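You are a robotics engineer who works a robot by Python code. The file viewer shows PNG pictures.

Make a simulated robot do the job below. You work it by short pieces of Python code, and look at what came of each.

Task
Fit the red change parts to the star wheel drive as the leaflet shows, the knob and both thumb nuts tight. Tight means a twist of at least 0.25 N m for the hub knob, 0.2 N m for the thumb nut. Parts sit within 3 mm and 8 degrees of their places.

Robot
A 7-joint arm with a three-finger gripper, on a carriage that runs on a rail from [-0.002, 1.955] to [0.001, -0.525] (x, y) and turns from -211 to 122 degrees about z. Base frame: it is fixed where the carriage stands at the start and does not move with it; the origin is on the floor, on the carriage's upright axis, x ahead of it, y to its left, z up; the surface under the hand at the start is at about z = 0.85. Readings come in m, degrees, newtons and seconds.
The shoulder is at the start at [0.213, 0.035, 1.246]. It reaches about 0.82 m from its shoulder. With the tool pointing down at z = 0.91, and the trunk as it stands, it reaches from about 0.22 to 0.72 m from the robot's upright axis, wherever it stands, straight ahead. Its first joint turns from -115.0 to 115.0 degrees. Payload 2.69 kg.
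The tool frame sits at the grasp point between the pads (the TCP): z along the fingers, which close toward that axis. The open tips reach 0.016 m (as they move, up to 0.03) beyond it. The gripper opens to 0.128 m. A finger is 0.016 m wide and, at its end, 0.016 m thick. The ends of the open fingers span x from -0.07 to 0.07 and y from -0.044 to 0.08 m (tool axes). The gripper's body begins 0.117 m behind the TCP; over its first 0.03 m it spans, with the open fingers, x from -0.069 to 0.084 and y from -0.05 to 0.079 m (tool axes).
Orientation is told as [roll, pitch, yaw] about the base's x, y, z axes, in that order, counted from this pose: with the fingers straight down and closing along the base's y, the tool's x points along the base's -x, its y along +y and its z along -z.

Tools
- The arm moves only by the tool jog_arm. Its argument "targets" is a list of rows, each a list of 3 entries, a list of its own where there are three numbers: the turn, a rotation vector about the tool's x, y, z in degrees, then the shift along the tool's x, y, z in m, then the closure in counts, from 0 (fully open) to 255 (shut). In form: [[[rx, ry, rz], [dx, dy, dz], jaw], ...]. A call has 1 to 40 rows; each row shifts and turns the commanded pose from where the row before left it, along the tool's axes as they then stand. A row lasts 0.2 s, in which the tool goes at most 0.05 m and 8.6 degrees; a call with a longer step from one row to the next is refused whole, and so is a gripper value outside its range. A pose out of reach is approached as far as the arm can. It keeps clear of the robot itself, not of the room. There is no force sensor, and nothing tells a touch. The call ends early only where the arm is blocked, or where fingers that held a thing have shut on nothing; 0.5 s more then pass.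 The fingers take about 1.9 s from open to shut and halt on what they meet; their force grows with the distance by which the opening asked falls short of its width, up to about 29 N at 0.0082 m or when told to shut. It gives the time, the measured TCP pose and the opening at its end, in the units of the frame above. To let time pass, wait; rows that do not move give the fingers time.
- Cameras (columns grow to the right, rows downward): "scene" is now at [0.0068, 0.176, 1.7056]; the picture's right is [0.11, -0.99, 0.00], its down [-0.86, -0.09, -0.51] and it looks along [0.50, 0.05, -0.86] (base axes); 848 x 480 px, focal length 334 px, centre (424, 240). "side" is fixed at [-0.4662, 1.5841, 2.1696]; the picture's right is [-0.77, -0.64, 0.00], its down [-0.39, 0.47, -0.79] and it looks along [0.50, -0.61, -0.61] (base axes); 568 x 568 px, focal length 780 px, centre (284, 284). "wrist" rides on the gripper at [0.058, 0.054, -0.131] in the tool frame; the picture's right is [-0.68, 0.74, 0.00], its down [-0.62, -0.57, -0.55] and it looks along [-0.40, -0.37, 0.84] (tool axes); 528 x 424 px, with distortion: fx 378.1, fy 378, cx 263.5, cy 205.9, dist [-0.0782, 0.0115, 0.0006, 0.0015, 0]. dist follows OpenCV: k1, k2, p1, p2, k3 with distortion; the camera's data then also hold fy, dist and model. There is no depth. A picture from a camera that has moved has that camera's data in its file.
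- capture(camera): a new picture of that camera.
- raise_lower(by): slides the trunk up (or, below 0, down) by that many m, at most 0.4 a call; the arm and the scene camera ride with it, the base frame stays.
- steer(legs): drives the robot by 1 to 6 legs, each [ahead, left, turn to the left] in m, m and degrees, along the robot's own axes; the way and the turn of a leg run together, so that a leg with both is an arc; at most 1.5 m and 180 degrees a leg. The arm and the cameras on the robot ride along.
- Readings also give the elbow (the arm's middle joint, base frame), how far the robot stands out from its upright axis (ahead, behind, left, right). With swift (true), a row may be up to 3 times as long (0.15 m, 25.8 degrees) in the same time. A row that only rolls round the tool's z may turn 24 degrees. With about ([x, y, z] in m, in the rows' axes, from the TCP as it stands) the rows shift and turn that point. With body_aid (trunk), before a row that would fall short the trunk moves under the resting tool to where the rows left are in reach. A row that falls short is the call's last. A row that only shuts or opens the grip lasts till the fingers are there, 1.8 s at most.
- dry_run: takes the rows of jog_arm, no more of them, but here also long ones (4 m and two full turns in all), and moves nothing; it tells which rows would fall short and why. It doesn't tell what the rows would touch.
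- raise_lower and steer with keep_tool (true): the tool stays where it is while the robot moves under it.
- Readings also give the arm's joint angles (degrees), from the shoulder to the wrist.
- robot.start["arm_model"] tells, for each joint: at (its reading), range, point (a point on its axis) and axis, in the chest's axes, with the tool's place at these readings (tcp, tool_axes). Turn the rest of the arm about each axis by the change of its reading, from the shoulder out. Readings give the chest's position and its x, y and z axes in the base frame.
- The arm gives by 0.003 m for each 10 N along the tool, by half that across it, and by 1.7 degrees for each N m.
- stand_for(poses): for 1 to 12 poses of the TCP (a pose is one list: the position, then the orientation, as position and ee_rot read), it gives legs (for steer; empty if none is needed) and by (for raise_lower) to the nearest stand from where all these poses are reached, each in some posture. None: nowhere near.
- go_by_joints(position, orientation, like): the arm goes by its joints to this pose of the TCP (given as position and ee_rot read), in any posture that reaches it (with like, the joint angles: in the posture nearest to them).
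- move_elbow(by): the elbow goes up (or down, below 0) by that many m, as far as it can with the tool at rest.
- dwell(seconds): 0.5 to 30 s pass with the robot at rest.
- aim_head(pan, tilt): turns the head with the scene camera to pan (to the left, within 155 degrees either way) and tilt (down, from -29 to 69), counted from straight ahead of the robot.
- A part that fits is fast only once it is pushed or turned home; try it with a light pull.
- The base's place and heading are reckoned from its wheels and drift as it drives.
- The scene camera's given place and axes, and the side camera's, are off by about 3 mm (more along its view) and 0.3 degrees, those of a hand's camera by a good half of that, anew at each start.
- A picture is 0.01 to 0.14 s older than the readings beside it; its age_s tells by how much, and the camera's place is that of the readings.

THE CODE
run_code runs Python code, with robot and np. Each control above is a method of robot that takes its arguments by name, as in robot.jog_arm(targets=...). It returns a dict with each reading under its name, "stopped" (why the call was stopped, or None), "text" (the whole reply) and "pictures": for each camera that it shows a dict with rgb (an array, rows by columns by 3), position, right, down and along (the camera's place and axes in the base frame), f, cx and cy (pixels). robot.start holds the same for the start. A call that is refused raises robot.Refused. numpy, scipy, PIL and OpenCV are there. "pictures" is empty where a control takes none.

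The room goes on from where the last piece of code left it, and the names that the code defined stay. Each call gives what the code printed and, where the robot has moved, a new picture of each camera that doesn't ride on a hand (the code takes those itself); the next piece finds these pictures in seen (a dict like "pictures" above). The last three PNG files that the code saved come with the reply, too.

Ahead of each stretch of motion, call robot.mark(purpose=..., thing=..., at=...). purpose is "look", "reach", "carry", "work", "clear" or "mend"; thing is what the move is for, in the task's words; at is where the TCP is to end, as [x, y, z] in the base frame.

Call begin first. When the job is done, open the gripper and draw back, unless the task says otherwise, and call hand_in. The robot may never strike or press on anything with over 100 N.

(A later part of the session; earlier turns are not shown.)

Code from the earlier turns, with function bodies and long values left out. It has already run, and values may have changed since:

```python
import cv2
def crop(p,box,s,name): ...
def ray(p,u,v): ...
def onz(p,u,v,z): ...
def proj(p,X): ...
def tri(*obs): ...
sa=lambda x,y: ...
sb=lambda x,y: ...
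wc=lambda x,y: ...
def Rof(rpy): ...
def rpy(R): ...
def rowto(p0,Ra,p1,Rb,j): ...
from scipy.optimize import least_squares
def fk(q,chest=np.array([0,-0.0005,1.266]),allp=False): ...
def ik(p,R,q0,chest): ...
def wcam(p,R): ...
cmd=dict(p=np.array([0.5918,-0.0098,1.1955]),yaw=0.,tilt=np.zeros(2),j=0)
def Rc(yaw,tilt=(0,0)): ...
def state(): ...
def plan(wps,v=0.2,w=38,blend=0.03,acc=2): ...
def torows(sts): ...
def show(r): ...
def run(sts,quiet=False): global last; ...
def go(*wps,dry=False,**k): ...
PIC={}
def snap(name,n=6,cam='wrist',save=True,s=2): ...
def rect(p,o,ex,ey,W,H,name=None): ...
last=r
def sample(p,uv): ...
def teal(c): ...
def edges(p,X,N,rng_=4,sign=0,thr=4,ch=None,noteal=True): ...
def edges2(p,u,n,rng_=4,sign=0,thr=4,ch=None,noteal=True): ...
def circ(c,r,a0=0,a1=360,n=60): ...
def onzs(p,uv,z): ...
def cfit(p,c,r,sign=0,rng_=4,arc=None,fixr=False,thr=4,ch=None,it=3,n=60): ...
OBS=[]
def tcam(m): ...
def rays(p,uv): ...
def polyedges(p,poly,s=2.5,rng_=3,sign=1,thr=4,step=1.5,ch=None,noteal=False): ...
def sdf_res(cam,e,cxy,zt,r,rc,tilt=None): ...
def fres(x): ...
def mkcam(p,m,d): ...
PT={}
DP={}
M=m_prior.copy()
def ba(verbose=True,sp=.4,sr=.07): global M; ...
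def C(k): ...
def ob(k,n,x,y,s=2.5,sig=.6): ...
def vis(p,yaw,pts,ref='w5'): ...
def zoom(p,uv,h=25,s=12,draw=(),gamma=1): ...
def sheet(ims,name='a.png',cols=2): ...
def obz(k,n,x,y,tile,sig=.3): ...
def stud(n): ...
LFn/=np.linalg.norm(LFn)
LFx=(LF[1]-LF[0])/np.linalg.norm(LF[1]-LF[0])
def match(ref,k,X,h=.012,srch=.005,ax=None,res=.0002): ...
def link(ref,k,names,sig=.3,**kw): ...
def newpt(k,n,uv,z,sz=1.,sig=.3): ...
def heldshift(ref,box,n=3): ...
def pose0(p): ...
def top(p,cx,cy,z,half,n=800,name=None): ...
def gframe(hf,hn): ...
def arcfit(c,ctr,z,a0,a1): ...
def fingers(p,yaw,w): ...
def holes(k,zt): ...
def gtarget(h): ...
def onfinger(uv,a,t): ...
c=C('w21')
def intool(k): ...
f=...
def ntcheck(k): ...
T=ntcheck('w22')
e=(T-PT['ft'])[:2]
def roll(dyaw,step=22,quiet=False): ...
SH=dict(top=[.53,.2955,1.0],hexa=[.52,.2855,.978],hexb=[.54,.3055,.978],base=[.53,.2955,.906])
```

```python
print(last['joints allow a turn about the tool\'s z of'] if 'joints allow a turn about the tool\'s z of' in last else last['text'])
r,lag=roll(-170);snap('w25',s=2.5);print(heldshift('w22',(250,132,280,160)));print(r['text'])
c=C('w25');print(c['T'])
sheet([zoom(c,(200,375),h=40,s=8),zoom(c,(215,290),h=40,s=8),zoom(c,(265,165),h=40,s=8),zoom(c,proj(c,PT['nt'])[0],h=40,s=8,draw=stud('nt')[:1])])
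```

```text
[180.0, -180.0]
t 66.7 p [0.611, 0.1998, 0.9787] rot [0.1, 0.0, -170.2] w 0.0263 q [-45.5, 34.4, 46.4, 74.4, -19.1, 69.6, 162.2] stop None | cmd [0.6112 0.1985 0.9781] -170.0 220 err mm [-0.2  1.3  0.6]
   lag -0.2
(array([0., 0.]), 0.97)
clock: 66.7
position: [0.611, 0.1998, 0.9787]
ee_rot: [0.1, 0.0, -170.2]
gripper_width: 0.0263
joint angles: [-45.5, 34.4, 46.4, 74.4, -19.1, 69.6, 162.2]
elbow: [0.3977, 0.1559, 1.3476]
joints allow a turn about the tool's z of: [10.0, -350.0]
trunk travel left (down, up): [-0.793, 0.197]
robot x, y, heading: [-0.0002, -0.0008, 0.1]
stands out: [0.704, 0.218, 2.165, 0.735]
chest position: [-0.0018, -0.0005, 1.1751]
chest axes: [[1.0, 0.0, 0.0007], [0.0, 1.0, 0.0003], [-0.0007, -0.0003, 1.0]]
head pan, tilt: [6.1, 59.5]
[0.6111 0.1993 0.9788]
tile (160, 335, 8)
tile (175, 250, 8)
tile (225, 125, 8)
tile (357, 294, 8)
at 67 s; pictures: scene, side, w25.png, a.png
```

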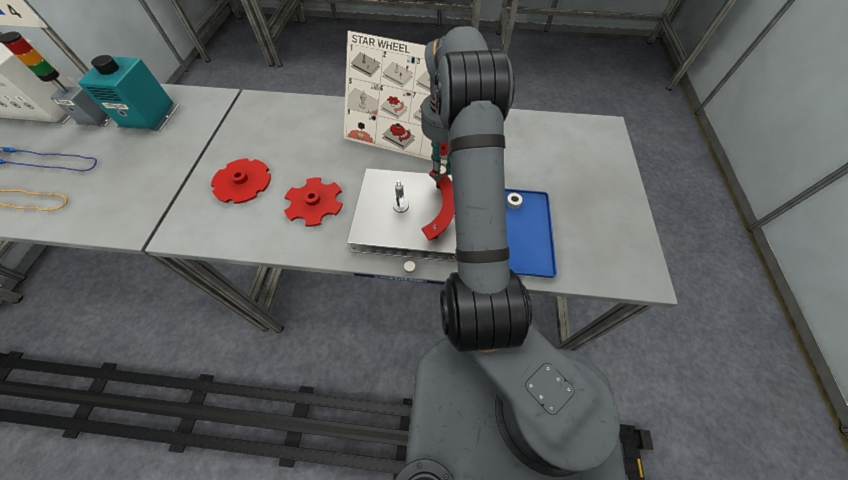

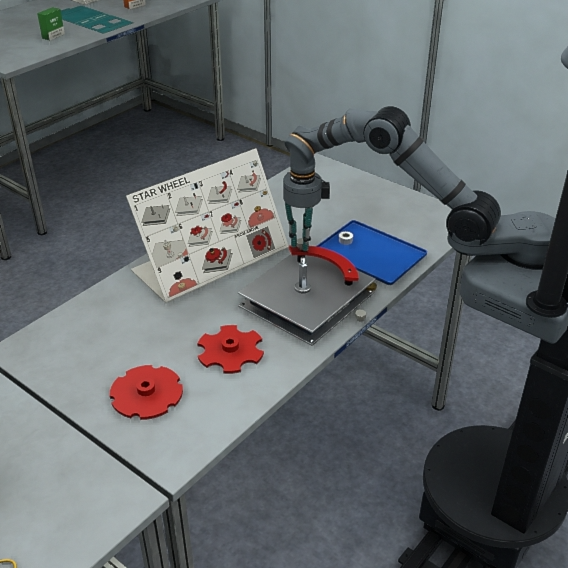

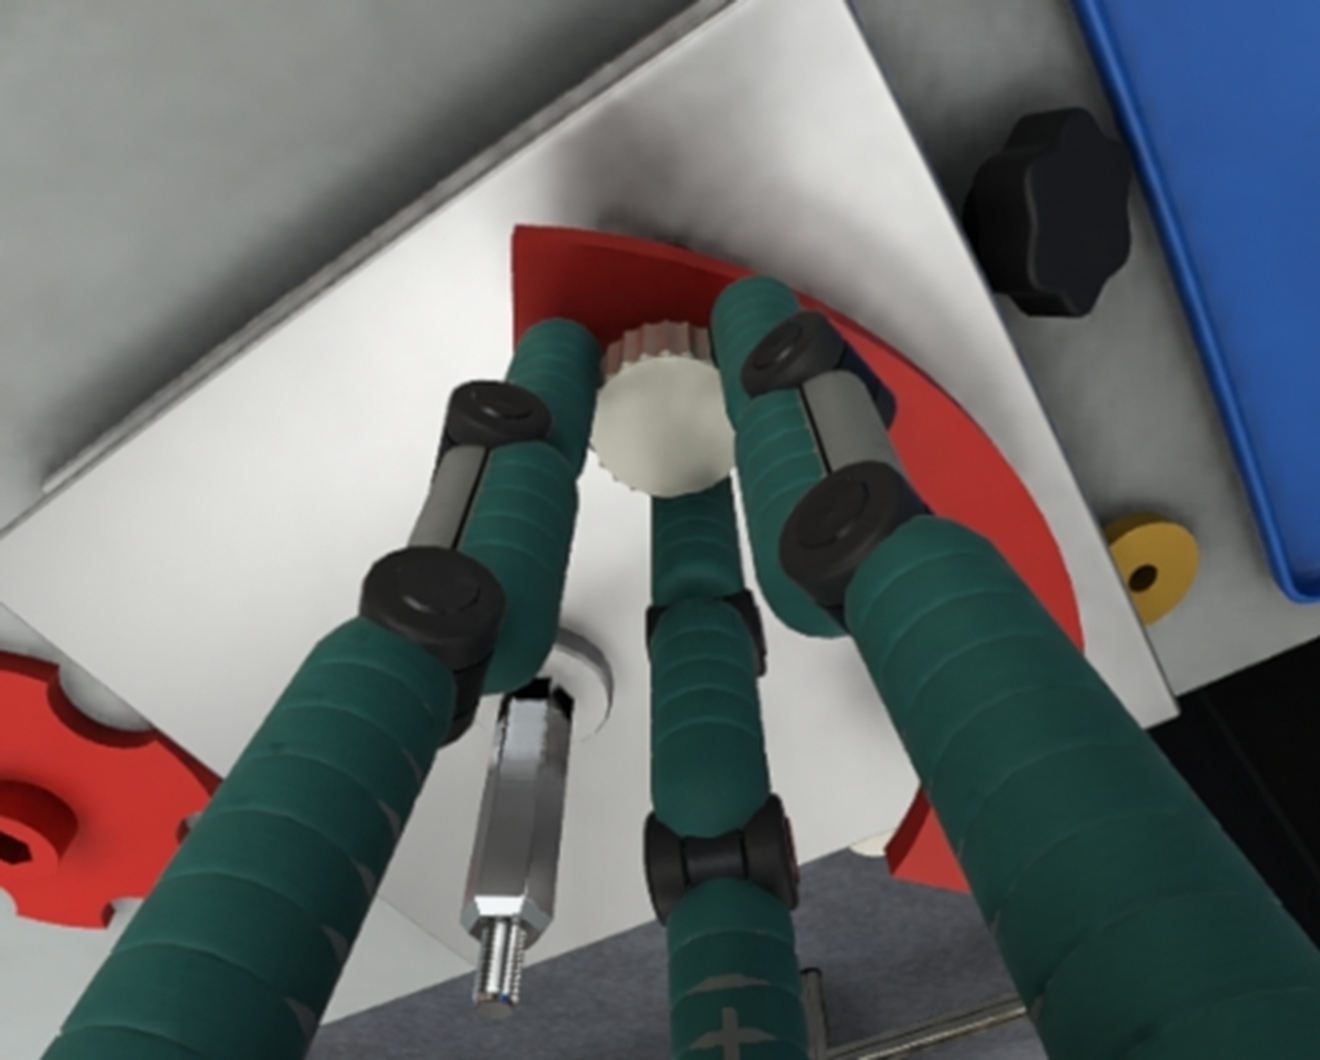

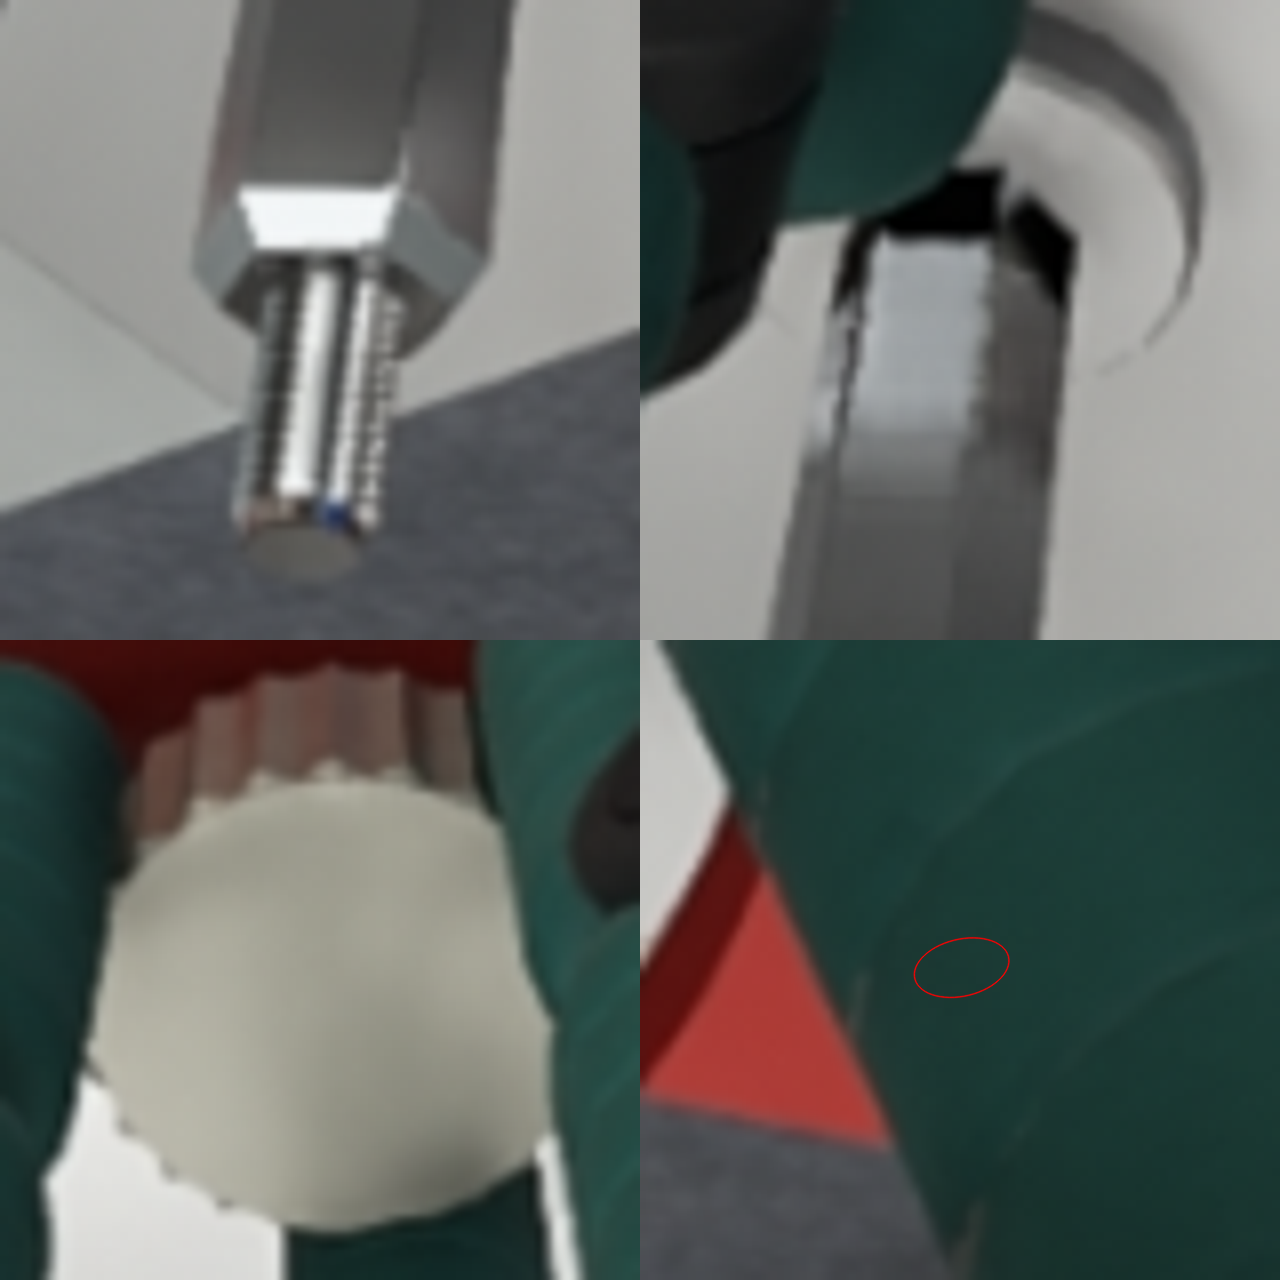

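```python
def roll(dyaw,dz=0,step=23,quiet=False):
    n=1
    while True:
        k=np.arange(n);wt=np.minimum(1,np.minimum(k+1,n-k)/2)
        if wt.sum()*step>=abs(dyaw): break
        n+=1
    s=np.tile(state(),(n,1));s[:,3]+=dyaw*np.cumsum(wt)/wt.sum();s[:,2]+=dz*np.cumsum(wt)/wt.sum()
    r=run(s,True);lag=(r['ee_rot'][2]-cmd['yaw']+180)%360-180
    if not quiet: show(r);print('   lag',round(lag,2))
    return r,lag
def grip(j,quiet=False):
    s=state();s[6]=j;return run(s[None],quiet)
grip(182);roll(330);snap('w26',s=2);T=ntcheck('w26')
f=cfit(intool('w26'),[0,0,.0142],.0138,0,rng_=3);print(T,f['c'],f['r'],len(f['e']))
```

```text
t 67.3 p [0.612, 0.1992, 0.9763] rot [0.0, 0.0, -170.4] w 0.0362 q [-45.6, 34.5, 46.6, 74.5, -19.0, 69.3, 162.3] stop None | cmd [0.6112 0.1985 0.9781] -170.0 182 err mm [ 0.8  0.7 -1.8]
t 70.9 p [0.6102, 0.1989, 0.9778] rot [0.1, 0.0, 160.1] w 0.0362 q [-4.6, -20.7, 43.5, 80.7, -17.8, 65.4, -152.6] stop None | cmd [0.6112 0.1985 0.9781] 160.0 182 err mm [-1.   0.4 -0.3]
   lag 0.1
tool [0.6105 0.1989 0.9777] [ -0.05   0.05 160.13] nt off [-1.5  0.2  0. ]
[0.612  0.1987 0.9777] [-0.0013 -0.001   0.0142] 0.0139938443982509 39
at 71 s; pictures: scene, side, w26.png
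```

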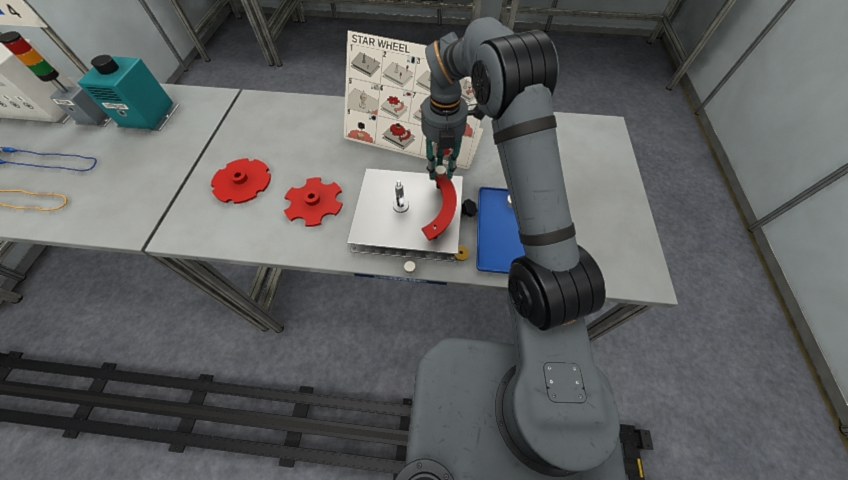

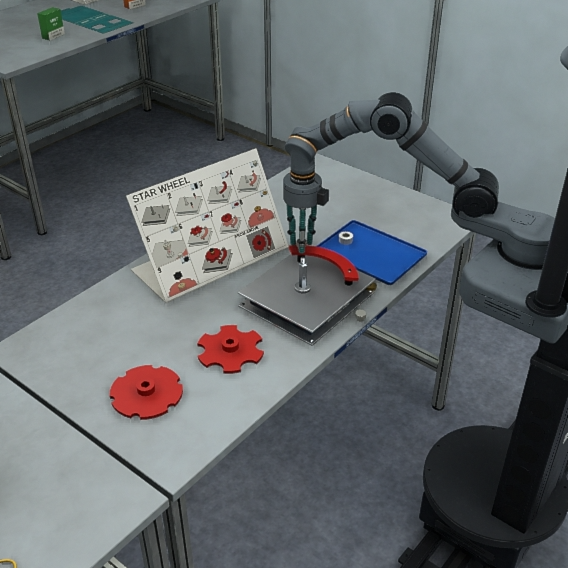

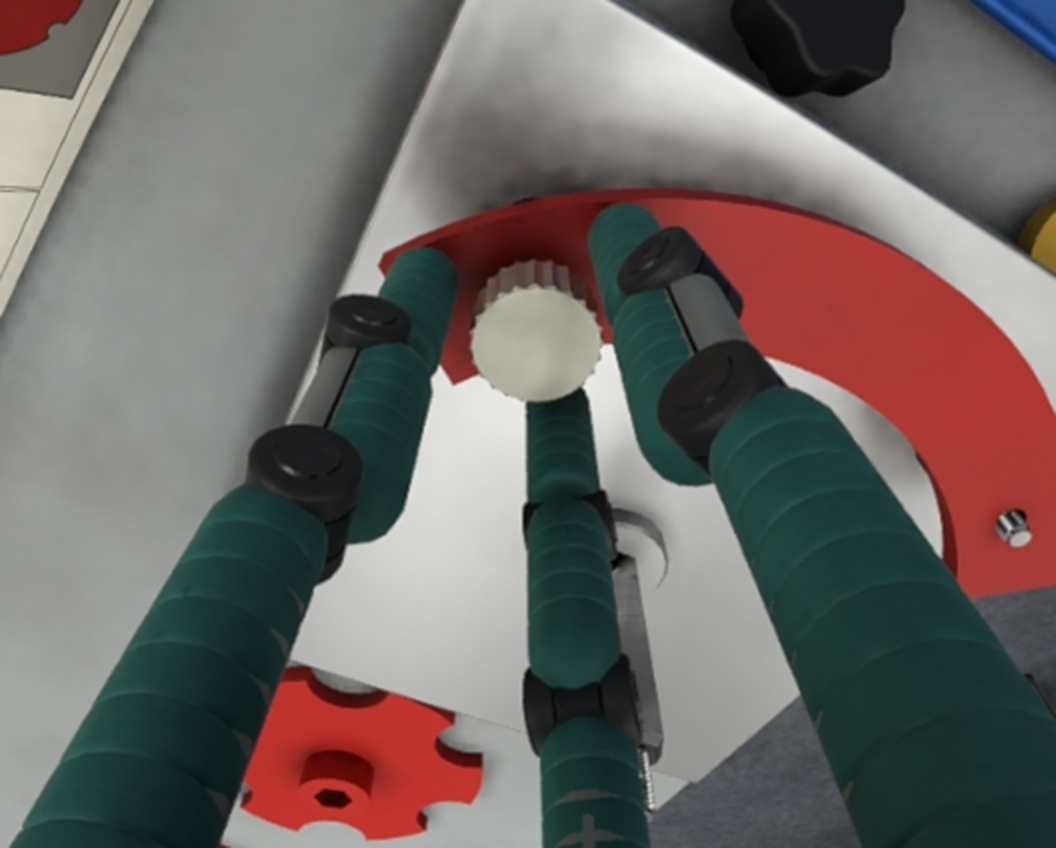

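```python
LF0=np.array([0.7237,0.1172,0.8525])
def depthmodel(c,uv):
    out=[]
    for q in uv:
        d=rays(c,[q])[0];o=c['position'];X=o+d*(.94-o[2])/d[2];v=X[:2]-[.53,.2957];R=np.linalg.norm(v)
        if .104<R<.15 and -v[1]/R>np.cos(np.radians(56)): out.append(X);continue
        X=o+d*(.9-o[2])/d[2]
        if .40<X[0]<.658 and .133<X[1]<.419: out.append(X);continue
        X=o+d*((LF0-o)@LFn)/(d@LFn)
        if .85<X[2]<1.11 and (X-LF0)@LFx<0 and (X-o)@d>0: out.append(X);continue
        X=o+d*(.86-o[2])/d[2];out.append(X if .34<X[0]<1.0 else X*np.nan)
    return np.array(out)
def relpose(a,b,excl=((225,120,305,210),)):
    ca=C(a);ga,gb=[cv2.cvtColor(PIC[k]['rgb'],cv2.COLOR_RGB2GRAY).astype(np.float32) for k in(a,b)]
    m=np.zeros(ga.shape,np.uint8)
    for k in(a,b): m|=teal(PIC[k]['rgb'].astype(float)).astype(np.uint8)
    m=1-cv2.dilate(m,np.ones((45,45)))
    for x in excl: m[x[1]:x[3],x[0]:x[2]]=0
    gb=gb*np.median(ga[m>0])/np.median(gb[m>0]);ga,gb=[np.clip(g,0,255).astype(np.uint8) for g in(ga,gb)]
    p0=cv2.goodFeaturesToTrack(ga,80,.02,8,mask=m);p1,st,_=cv2.calcOpticalFlowPyrLK(ga,gb,p0,None,winSize=(13,13),maxLevel=1)
    p0,p1=p0[st[:,0]>0,0],p1[st[:,0]>0,0];X=depthmodel(ca,p0);ok=~np.isnan(X[:,0]);X=X[ok];p1=p1[ok]
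    f=least_squares(lambda d:np.r_[((proj(mkcam(PIC[b],M,d),X)-p1)/.15).ravel(),d/[1,1,1,.15,.15,.15]],np.zeros(6),loss='soft_l1')
    f=least_squares(lambda d:np.r_[((proj(mkcam(PIC[b],M,d),X)-p1)/.15).ravel(),d/[1,1,1,.15,.15,.15]],f.x,loss='cauchy')
    DP[b]=f.x;print('relpose',len(X),np.median(np.abs(f.fun)).round(2),f.x.round(2),np.sqrt(np.diag(np.linalg.inv(f.jac.T@f.jac))).round(2),C(b)['T'])
def nutz(k,xy,r=.0138,zt=.0142):
    t=intool(k);X=circ([-.0005,-.0005,zt],r,205,240,20);N=circ([-.0005,-.0005,zt],r+.001,205,240,20)
    e=edges(t,X,N,7,-1,8,noteal=False);c=C(k)
    f=least_squares(lambda z:(np.linalg.norm(onzs(c,e,z[0])[:,:2]-xy,axis=1)-r)*1000,[c['T'][2]-zt],loss='soft_l1',f_scale=.1);return round(f.x[0],5)
relpose('w23','w26')
print(nutz('w23',PT['ft'][:2]),nutz('w26',PT['ft'][:2]))
```

```text
relpose 31 0.76 [ 0.89 -0.81 -0.32  0.04 -0.   -0.04] [0.15 0.05 0.07 0.02 0.04 0.02] [0.6113 0.1981 0.9774]
0.96626 0.96536
at 71 s; pictures: none, as the robot has not moved
```

```python
BOX=(250,132,280,160)
def stroke(j,name,dy=-330,dz=-.0011):
    grip(j);snap('_g',n=3,save=False)
    try: r,lag=roll(dy,dz)
    except robot.Refused as e: print('refused',e);r,lag=roll(dy)
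    print('   slip',heldshift('_g',BOX));snap(name,save=False);return lag
lag=stroke(209,'w27')
relpose('w25','w27');print(nutz('w25',PT['ft'][:2]),nutz('w27',PT['ft'][:2]))
sheet([zoom(intool(k),(265,165),h=40,s=8) for k in('_g','w27')])
```

```text
t 71.4 p [0.6101, 0.1988, 0.9778] rot [0.1, 0.0, 160.2] w 0.0266 q [-4.6, -20.7, 43.5, 80.7, -17.8, 65.4, -152.7] stop None | cmd [0.6112 0.1985 0.9781] 160.0 209 err mm [-1.1  0.3 -0.3]
t 75.0 p [0.6107, 0.1982, 0.9761] rot [0.0, -0.1, -170.4] w 0.0262 q [-44.1, 32.7, 46.1, 75.8, -18.6, 68.4, 163.0] stop None | cmd [0.6112 0.1985 0.977 ] -170.0 209 err mm [-0.5 -0.3 -0.9]
   lag -0.4
   slip (array([-0.75,  0.25]), 0.98)
relpose 32 1.31 [-0.04  1.05  0.84 -0.02 -0.37  0.2 ] [0.11 0.06 0.15 0.02 0.07 0.01] [0.6107 0.1992 0.9769]
0.96637 0.96646
tile (225, 125, 8)
tile (225, 125, 8)
at 75 s; pictures: scene, side, a.png
```

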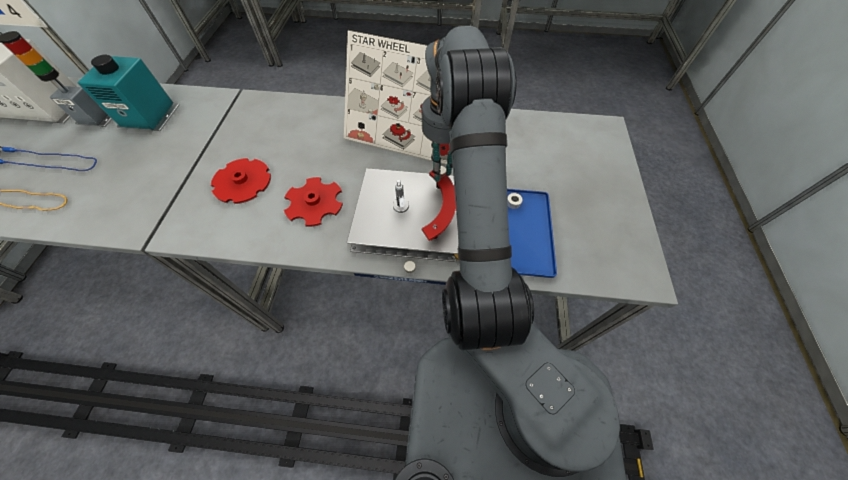

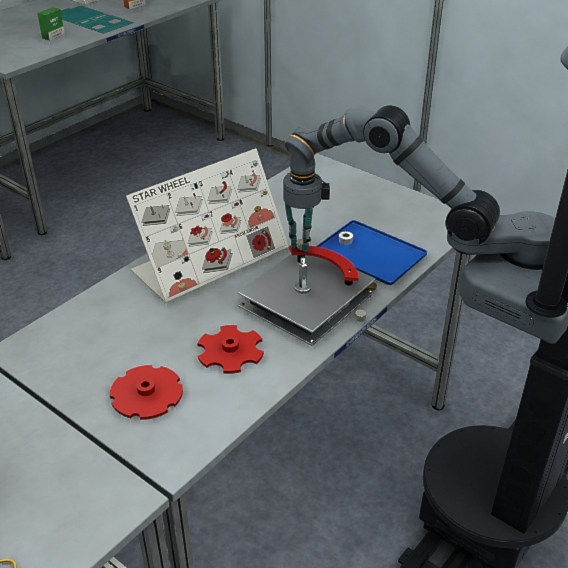

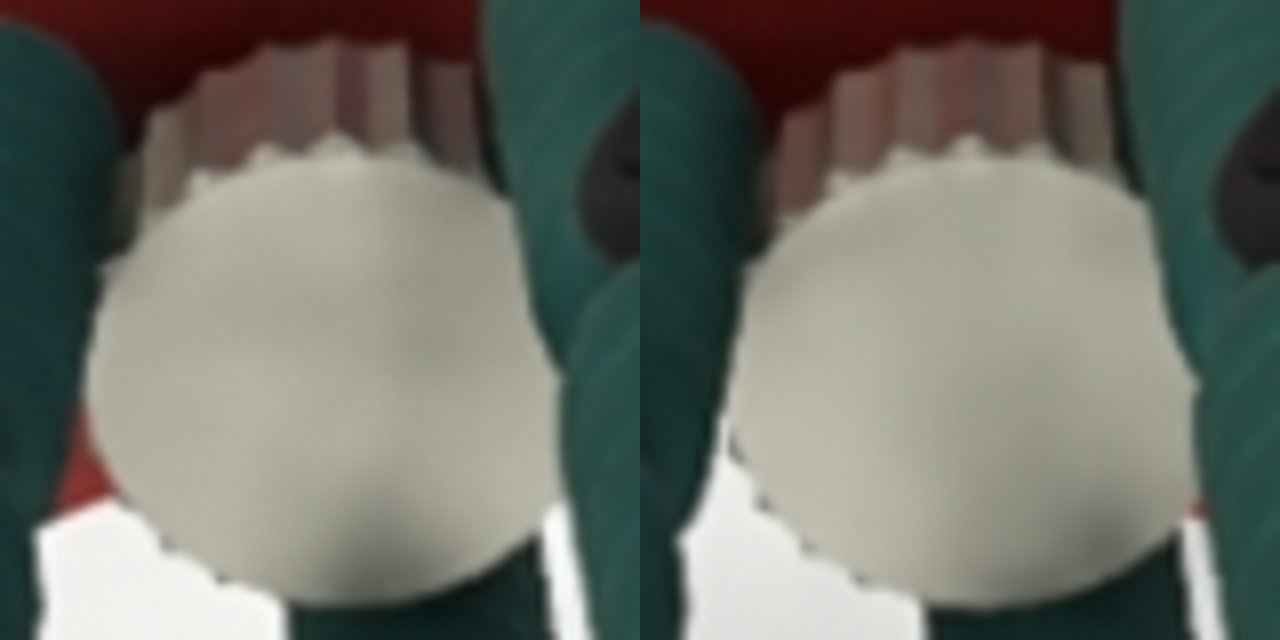

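```python
grip(182);snap('w28',save=False);relpose('w27','w28');print(rpy(C('w27')['R']),rpy(C('w28')['R']))
roll(332);snap('w29',s=2);relpose('w26','w29')
print([nutz(k,PT['ft'][:2]) for k in('w23','w26','w29')])
```

```text
t 75.5 p [0.6128, 0.1988, 0.9771] rot [-0.1, 0.0, -170.0] w 0.0368 q [-43.9, 32.5, 46.2, 75.5, -18.7, 68.5, 162.6] stop None | cmd [0.6112 0.1985 0.977 ] -170.0 182 err mm [1.6 0.3 0.1]
relpose 27 0.96 [-0.75  0.67 -0.58 -0.11 -0.35 -0.13] [0.08 0.08 0.21 0.03 0.03 0.02] [0.612  0.1993 0.9764]
[   0.034     0.3064 -170.1959] [   0.0106    0.3104 -170.1736]
t 79.1 p [0.6105, 0.1979, 0.9762] rot [-0.1, 0.1, 162.0] w 0.0368 q [-3.6, -22.0, 44.0, 80.2, -17.9, 65.4, -154.1] stop None | cmd [0.6112 0.1985 0.977 ] 162.0 182 err mm [-0.7 -0.6 -0.8]
   lag 0.0
relpose 40 1.08 [ 0.37  0.41 -0.79 -0.01  0.11  0.06] [0.1  0.04 0.06 0.01 0.03 0.01] [0.6117 0.1982 0.9756]
[np.float64(0.96626), np.float64(0.96536), np.float64(0.964)]
at 79 s; pictures: scene, side, w29.png
```

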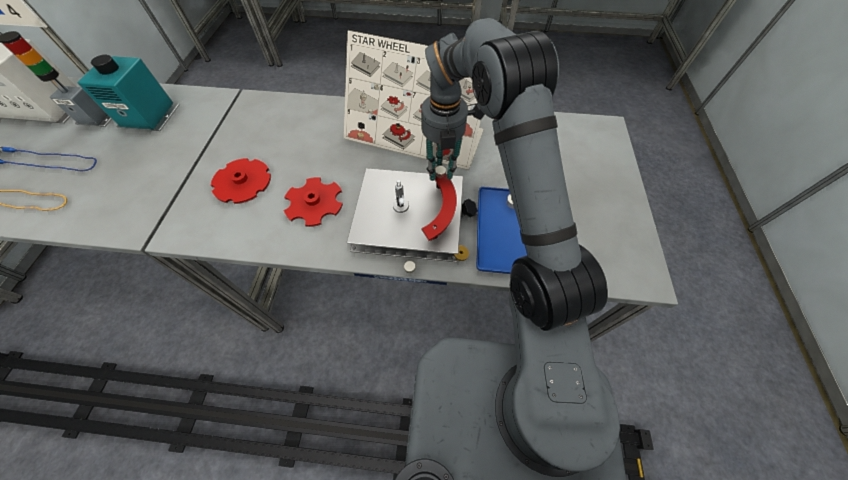

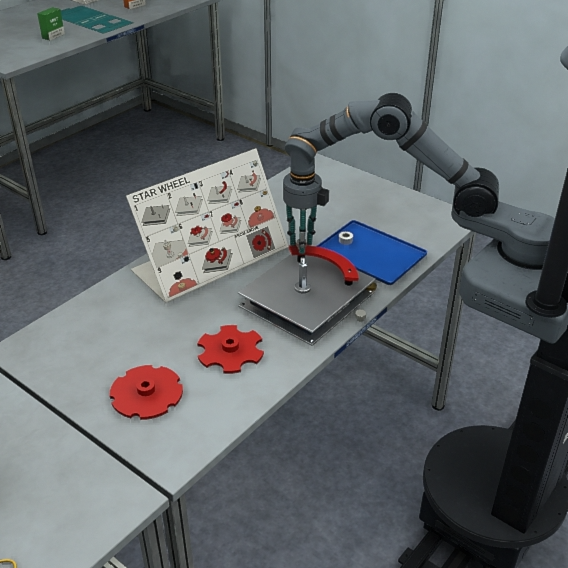

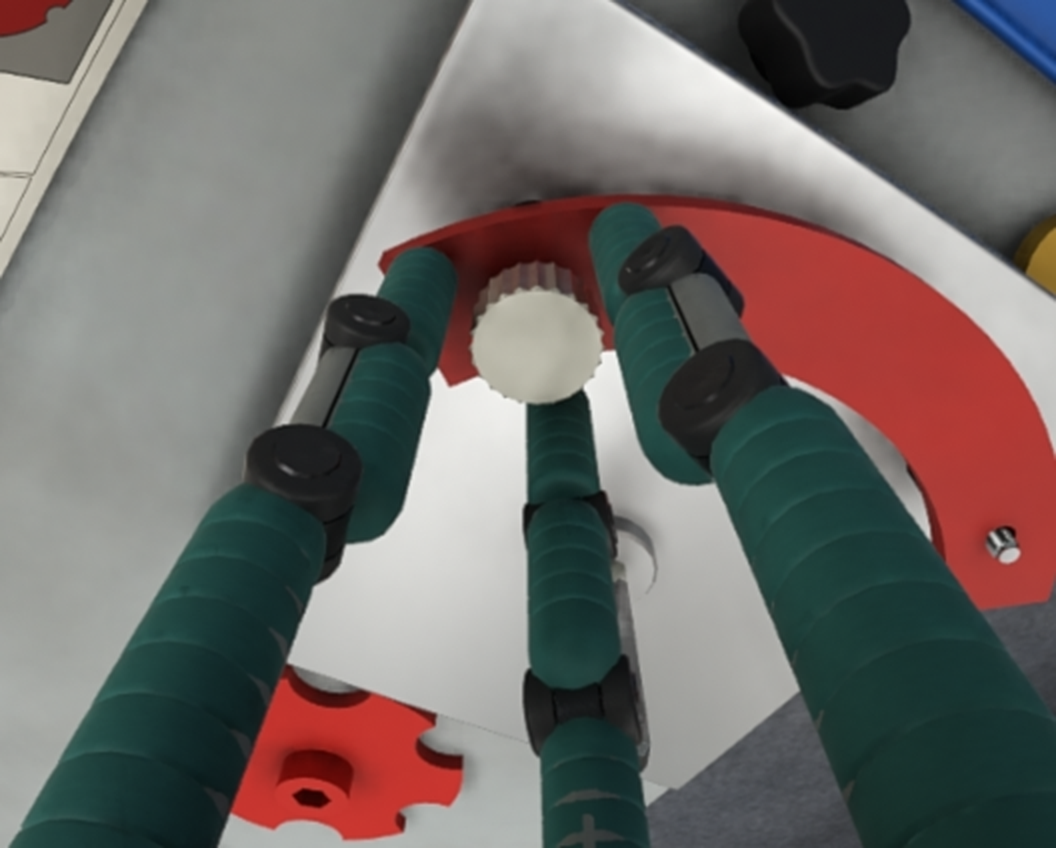

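```python
lag=stroke(209,'w30',dy=-336)
sheet([zoom(intool(k),(265,165),h=40,s=8) for k in('_g','w30')])
```

```text
t 79.9 p [0.6102, 0.198, 0.9761] rot [-0.1, 0.0, 161.9] w 0.0263 q [-3.6, -22.0, 44.0, 80.2, -17.8, 65.4, -154.1] stop None | cmd [0.6112 0.1985 0.977 ] 162.0 209 err mm [-1.  -0.5 -0.9]
t 83.5 p [0.6109, 0.1985, 0.9743] rot [-0.1, -0.1, -174.3] w 0.0263 q [-44.0, 32.6, 46.4, 75.8, -18.3, 68.0, 166.9] stop None | cmd [0.6112 0.1985 0.9759] -174.0 209 err mm [-0.3  0.  -1.6]
   lag -0.3
   slip (array([0.  , 0.25]), 0.98)
tile (225, 125, 8)
tile (225, 125, 8)
at 83 s; pictures: scene, side, a.png
```

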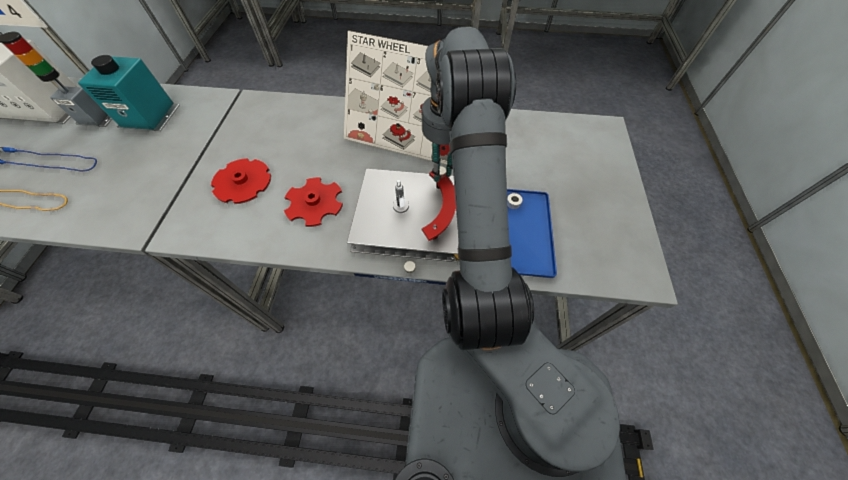

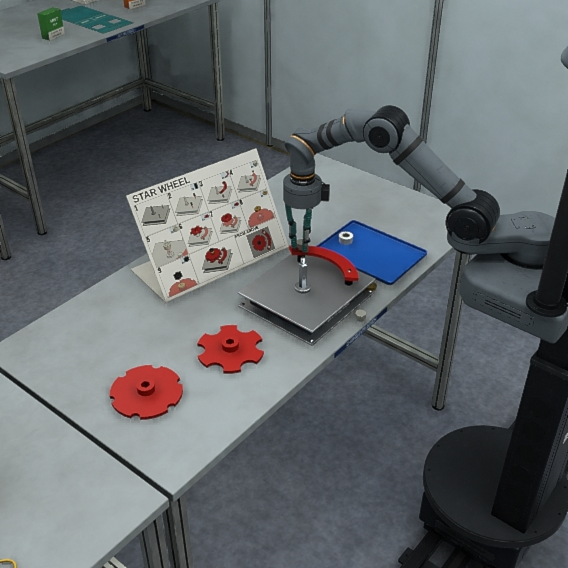

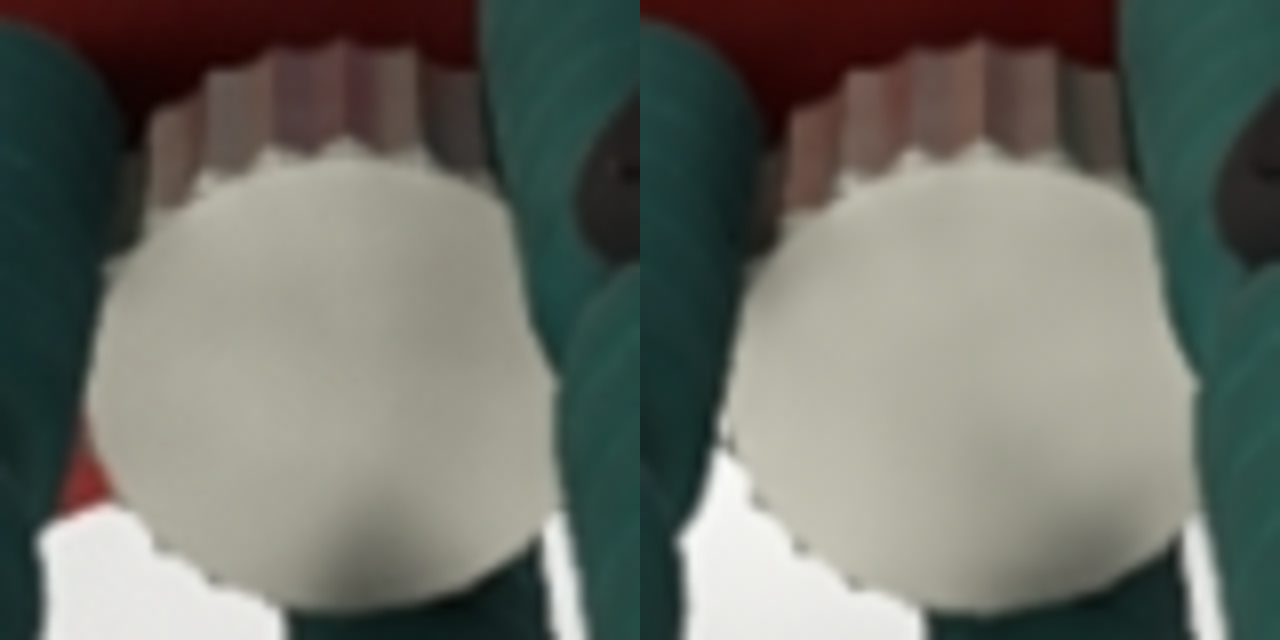

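```python
grip(182,True);roll(336,.001);snap('w31',save=False);relpose('w29','w31');print(nutz('w31',PT['ft'][:2]))
grip(209);snap('_g',n=3,save=False)
for i in range(4):
    r,lag=roll(-82,-.0003);d,q=heldshift('_g',BOX);print('   slip',d,q)
    if lag>.35 or abs(d[0])>1.2 or r['stopped']: break
snap('w32',s=2)
sheet([zoom(intool(k),(265,165),h=40,s=8) for k in('_g','w32')])
```

```text
t 87.7 p [0.6111, 0.1987, 0.9763] rot [-0.2, 0.1, 162.2] w 0.0368 q [-3.2, -22.5, 44.0, 80.5, -17.6, 64.9, -154.1] stop None | cmd [0.6112 0.1985 0.9769] 162.0 182 err mm [-0.1  0.2 -0.6]
   lag 0.2
relpose 46 0.63 [ 0.42 -0.11 -0.62  0.04 -0.03  0.11] [0.06 0.04 0.05 0.01 0.02 0.01] [0.6115 0.1982 0.9754]
0.96304
t 88.5 p [0.611, 0.1985, 0.9762] rot [-0.2, 0.1, 162.1] w 0.0268 q [-3.2, -22.5, 44.0, 80.5, -17.6, 64.8, -154.0] stop None | cmd [0.6112 0.1985 0.9769] 162.0 209 err mm [-0.2  0.  -0.7]
t 89.9 p [0.6109, 0.1985, 0.9759] rot [0.0, 0.2, 79.9] w 0.0268 q [-13.8, -8.3, 42.7, 83.0, -17.5, 63.7, -74.9] stop None | cmd [0.6112 0.1985 0.9766] 80.0 209 err mm [-0.3  0.  -0.7]
   lag -0.1
   slip [ 0.75 -0.5 ] 0.97
t 91.2 p [0.6102, 0.1985, 0.975] rot [-0.1, 0.2, -2.3] w 0.0268 q [-22.8, 4.0, 42.7, 83.0, -17.3, 63.9, 3.8] stop None | cmd [0.6112 0.1985 0.9763] -2.0 209 err mm [-1.   0.  -1.3]
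   lag -0.3
   slip [ 0.25 -0.75] 0.94
t 92.5 p [0.6103, 0.1986, 0.9748] rot [-0.3, -0.2, -84.1] w 0.0268 q [-32.8, 17.5, 43.8, 80.9, -17.9, 65.2, 81.8] stop None | cmd [0.6112 0.1985 0.976 ] -84.0 209 err mm [-0.9  0.1 -1.2]
   lag -0.1
   slip [-0.5  -0.25] 0.95
t 93.9 p [0.6103, 0.1985, 0.9745] rot [0.0, 0.2, -166.3] w 0.0264 q [-42.9, 31.1, 45.7, 77.0, -18.3, 67.2, 159.5] stop None | cmd [0.6112 0.1985 0.9757] -166.0 209 err mm [-0.9  0.  -1.2]
   lag -0.3
   slip [ 0.   -0.25] 0.98
tile (225, 125, 8)
tile (225, 125, 8)
at 94 s; pictures: scene, side, w32.png, a.png
```

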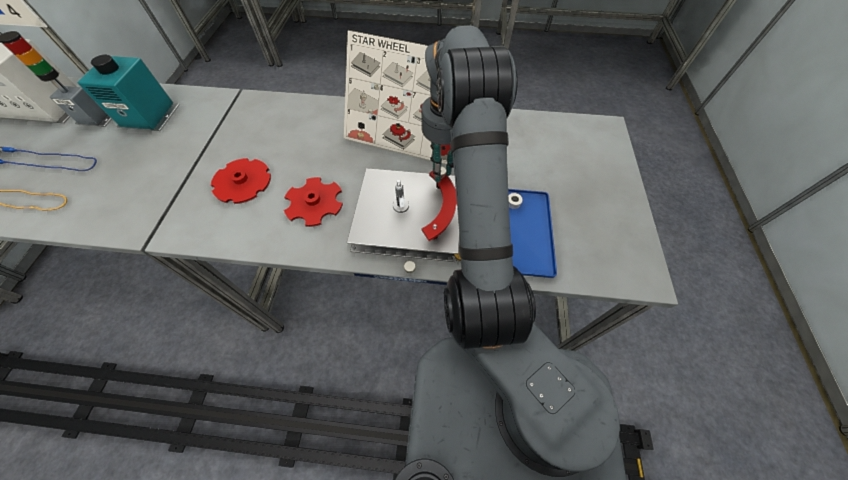

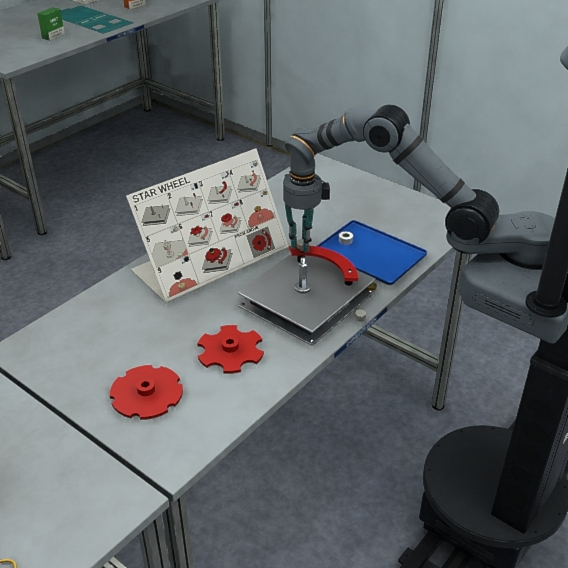

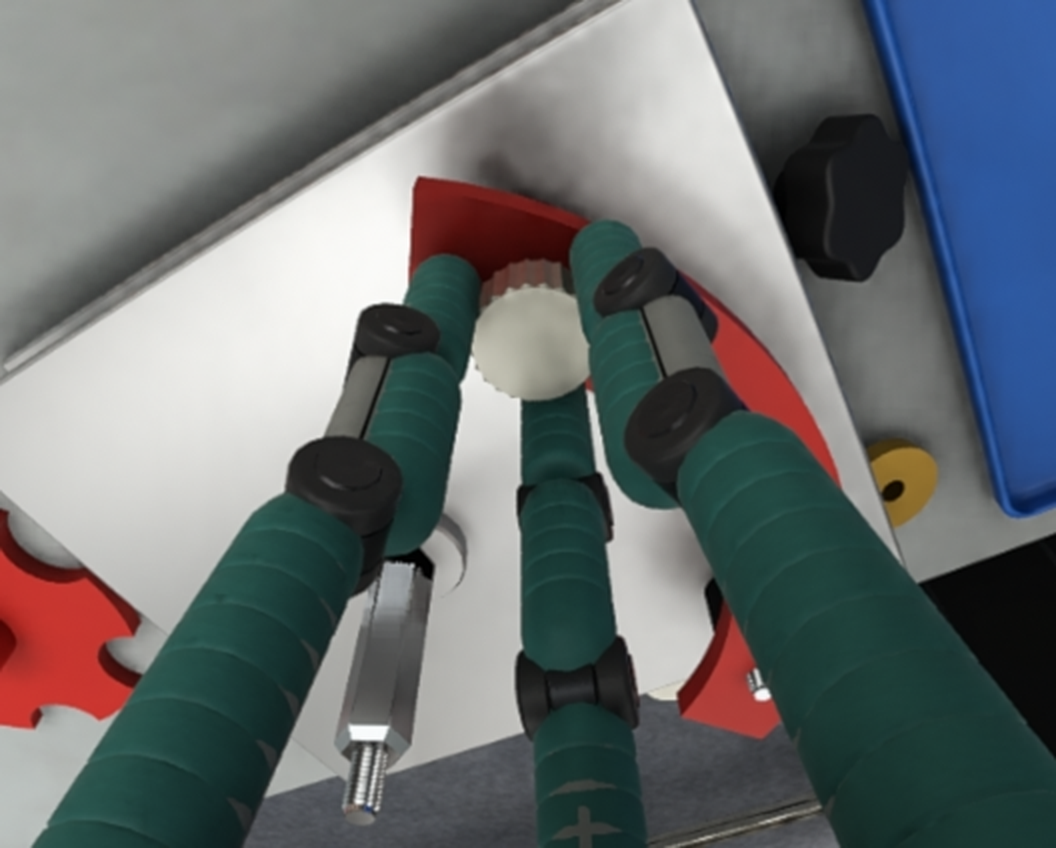

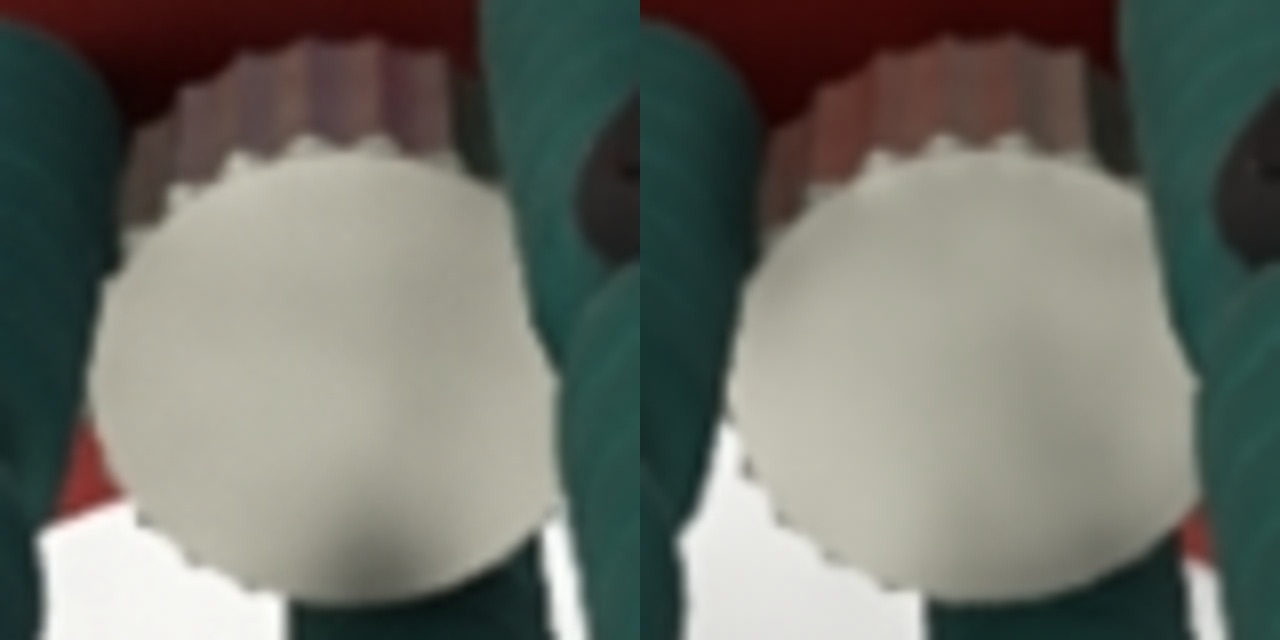

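```python
grip(182,True);roll(328,.0012);snap('w33',save=False);relpose('w31','w33');print(nutz('w33',PT['ft'][:2]))
grip(209);snap('_g',n=3,save=False)
for i in range(4):
    r,lag=roll(-82,-.0003);d,q=heldshift('_g',BOX);print('   slip',d,q)
    if lag>.35 or abs(d[0])>1.2 or r['stopped']: break
snap('w34',s=2)
sheet([zoom(intool(k),(265,165),h=40,s=8) for k in('_g','w34')])
```

```text
t 98.1 p [0.6103, 0.199, 0.9767] rot [0.0, 0.4, 162.2] w 0.0369 q [-3.2, -22.6, 43.9, 80.4, -18.0, 65.2, -153.8] stop None | cmd [0.6112 0.1985 0.9769] 162.0 182 err mm [-0.9  0.5 -0.2]
   lag 0.2
relpose 48 0.99 [ 1.19 -0.84 -0.7  -0.05  0.13 -0.12] [0.1  0.05 0.07 0.02 0.03 0.01] [0.6118 0.198  0.9757]
0.96182
t 98.6 p [0.61, 0.1993, 0.9766] rot [0.0, 0.3, 162.2] w 0.0268 q [-3.3, -22.6, 43.9, 80.4, -18.0, 65.1, -153.9] stop None | cmd [0.6112 0.1985 0.9769] 162.0 209 err mm [-1.2  0.8 -0.3]
t 100.0 p [0.6101, 0.1992, 0.9763] rot [-0.1, 0.2, 79.8] w 0.0268 q [-13.2, -9.2, 42.7, 83.0, -17.4, 63.6, -74.4] stop None | cmd [0.6112 0.1985 0.9766] 80.0 209 err mm [-1.1  0.7 -0.3]
   lag -0.2
   slip [ 1.   -0.25] 0.96
t 101.4 p [0.6102, 0.1993, 0.9763] rot [-0.2, 0.3, -2.1] w 0.0268 q [-22.0, 2.9, 42.9, 82.6, -17.6, 64.4, 3.8] stop None | cmd [0.6112 0.1985 0.9763] -2.0 209 err mm [-1.   0.8 -0. ]
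   lag -0.1
   slip [ 2.75 -0.75] 0.92
tile (225, 125, 8)
tile (225, 125, 8)
at 101 s; pictures: scene, side, w34.png, a.png
```

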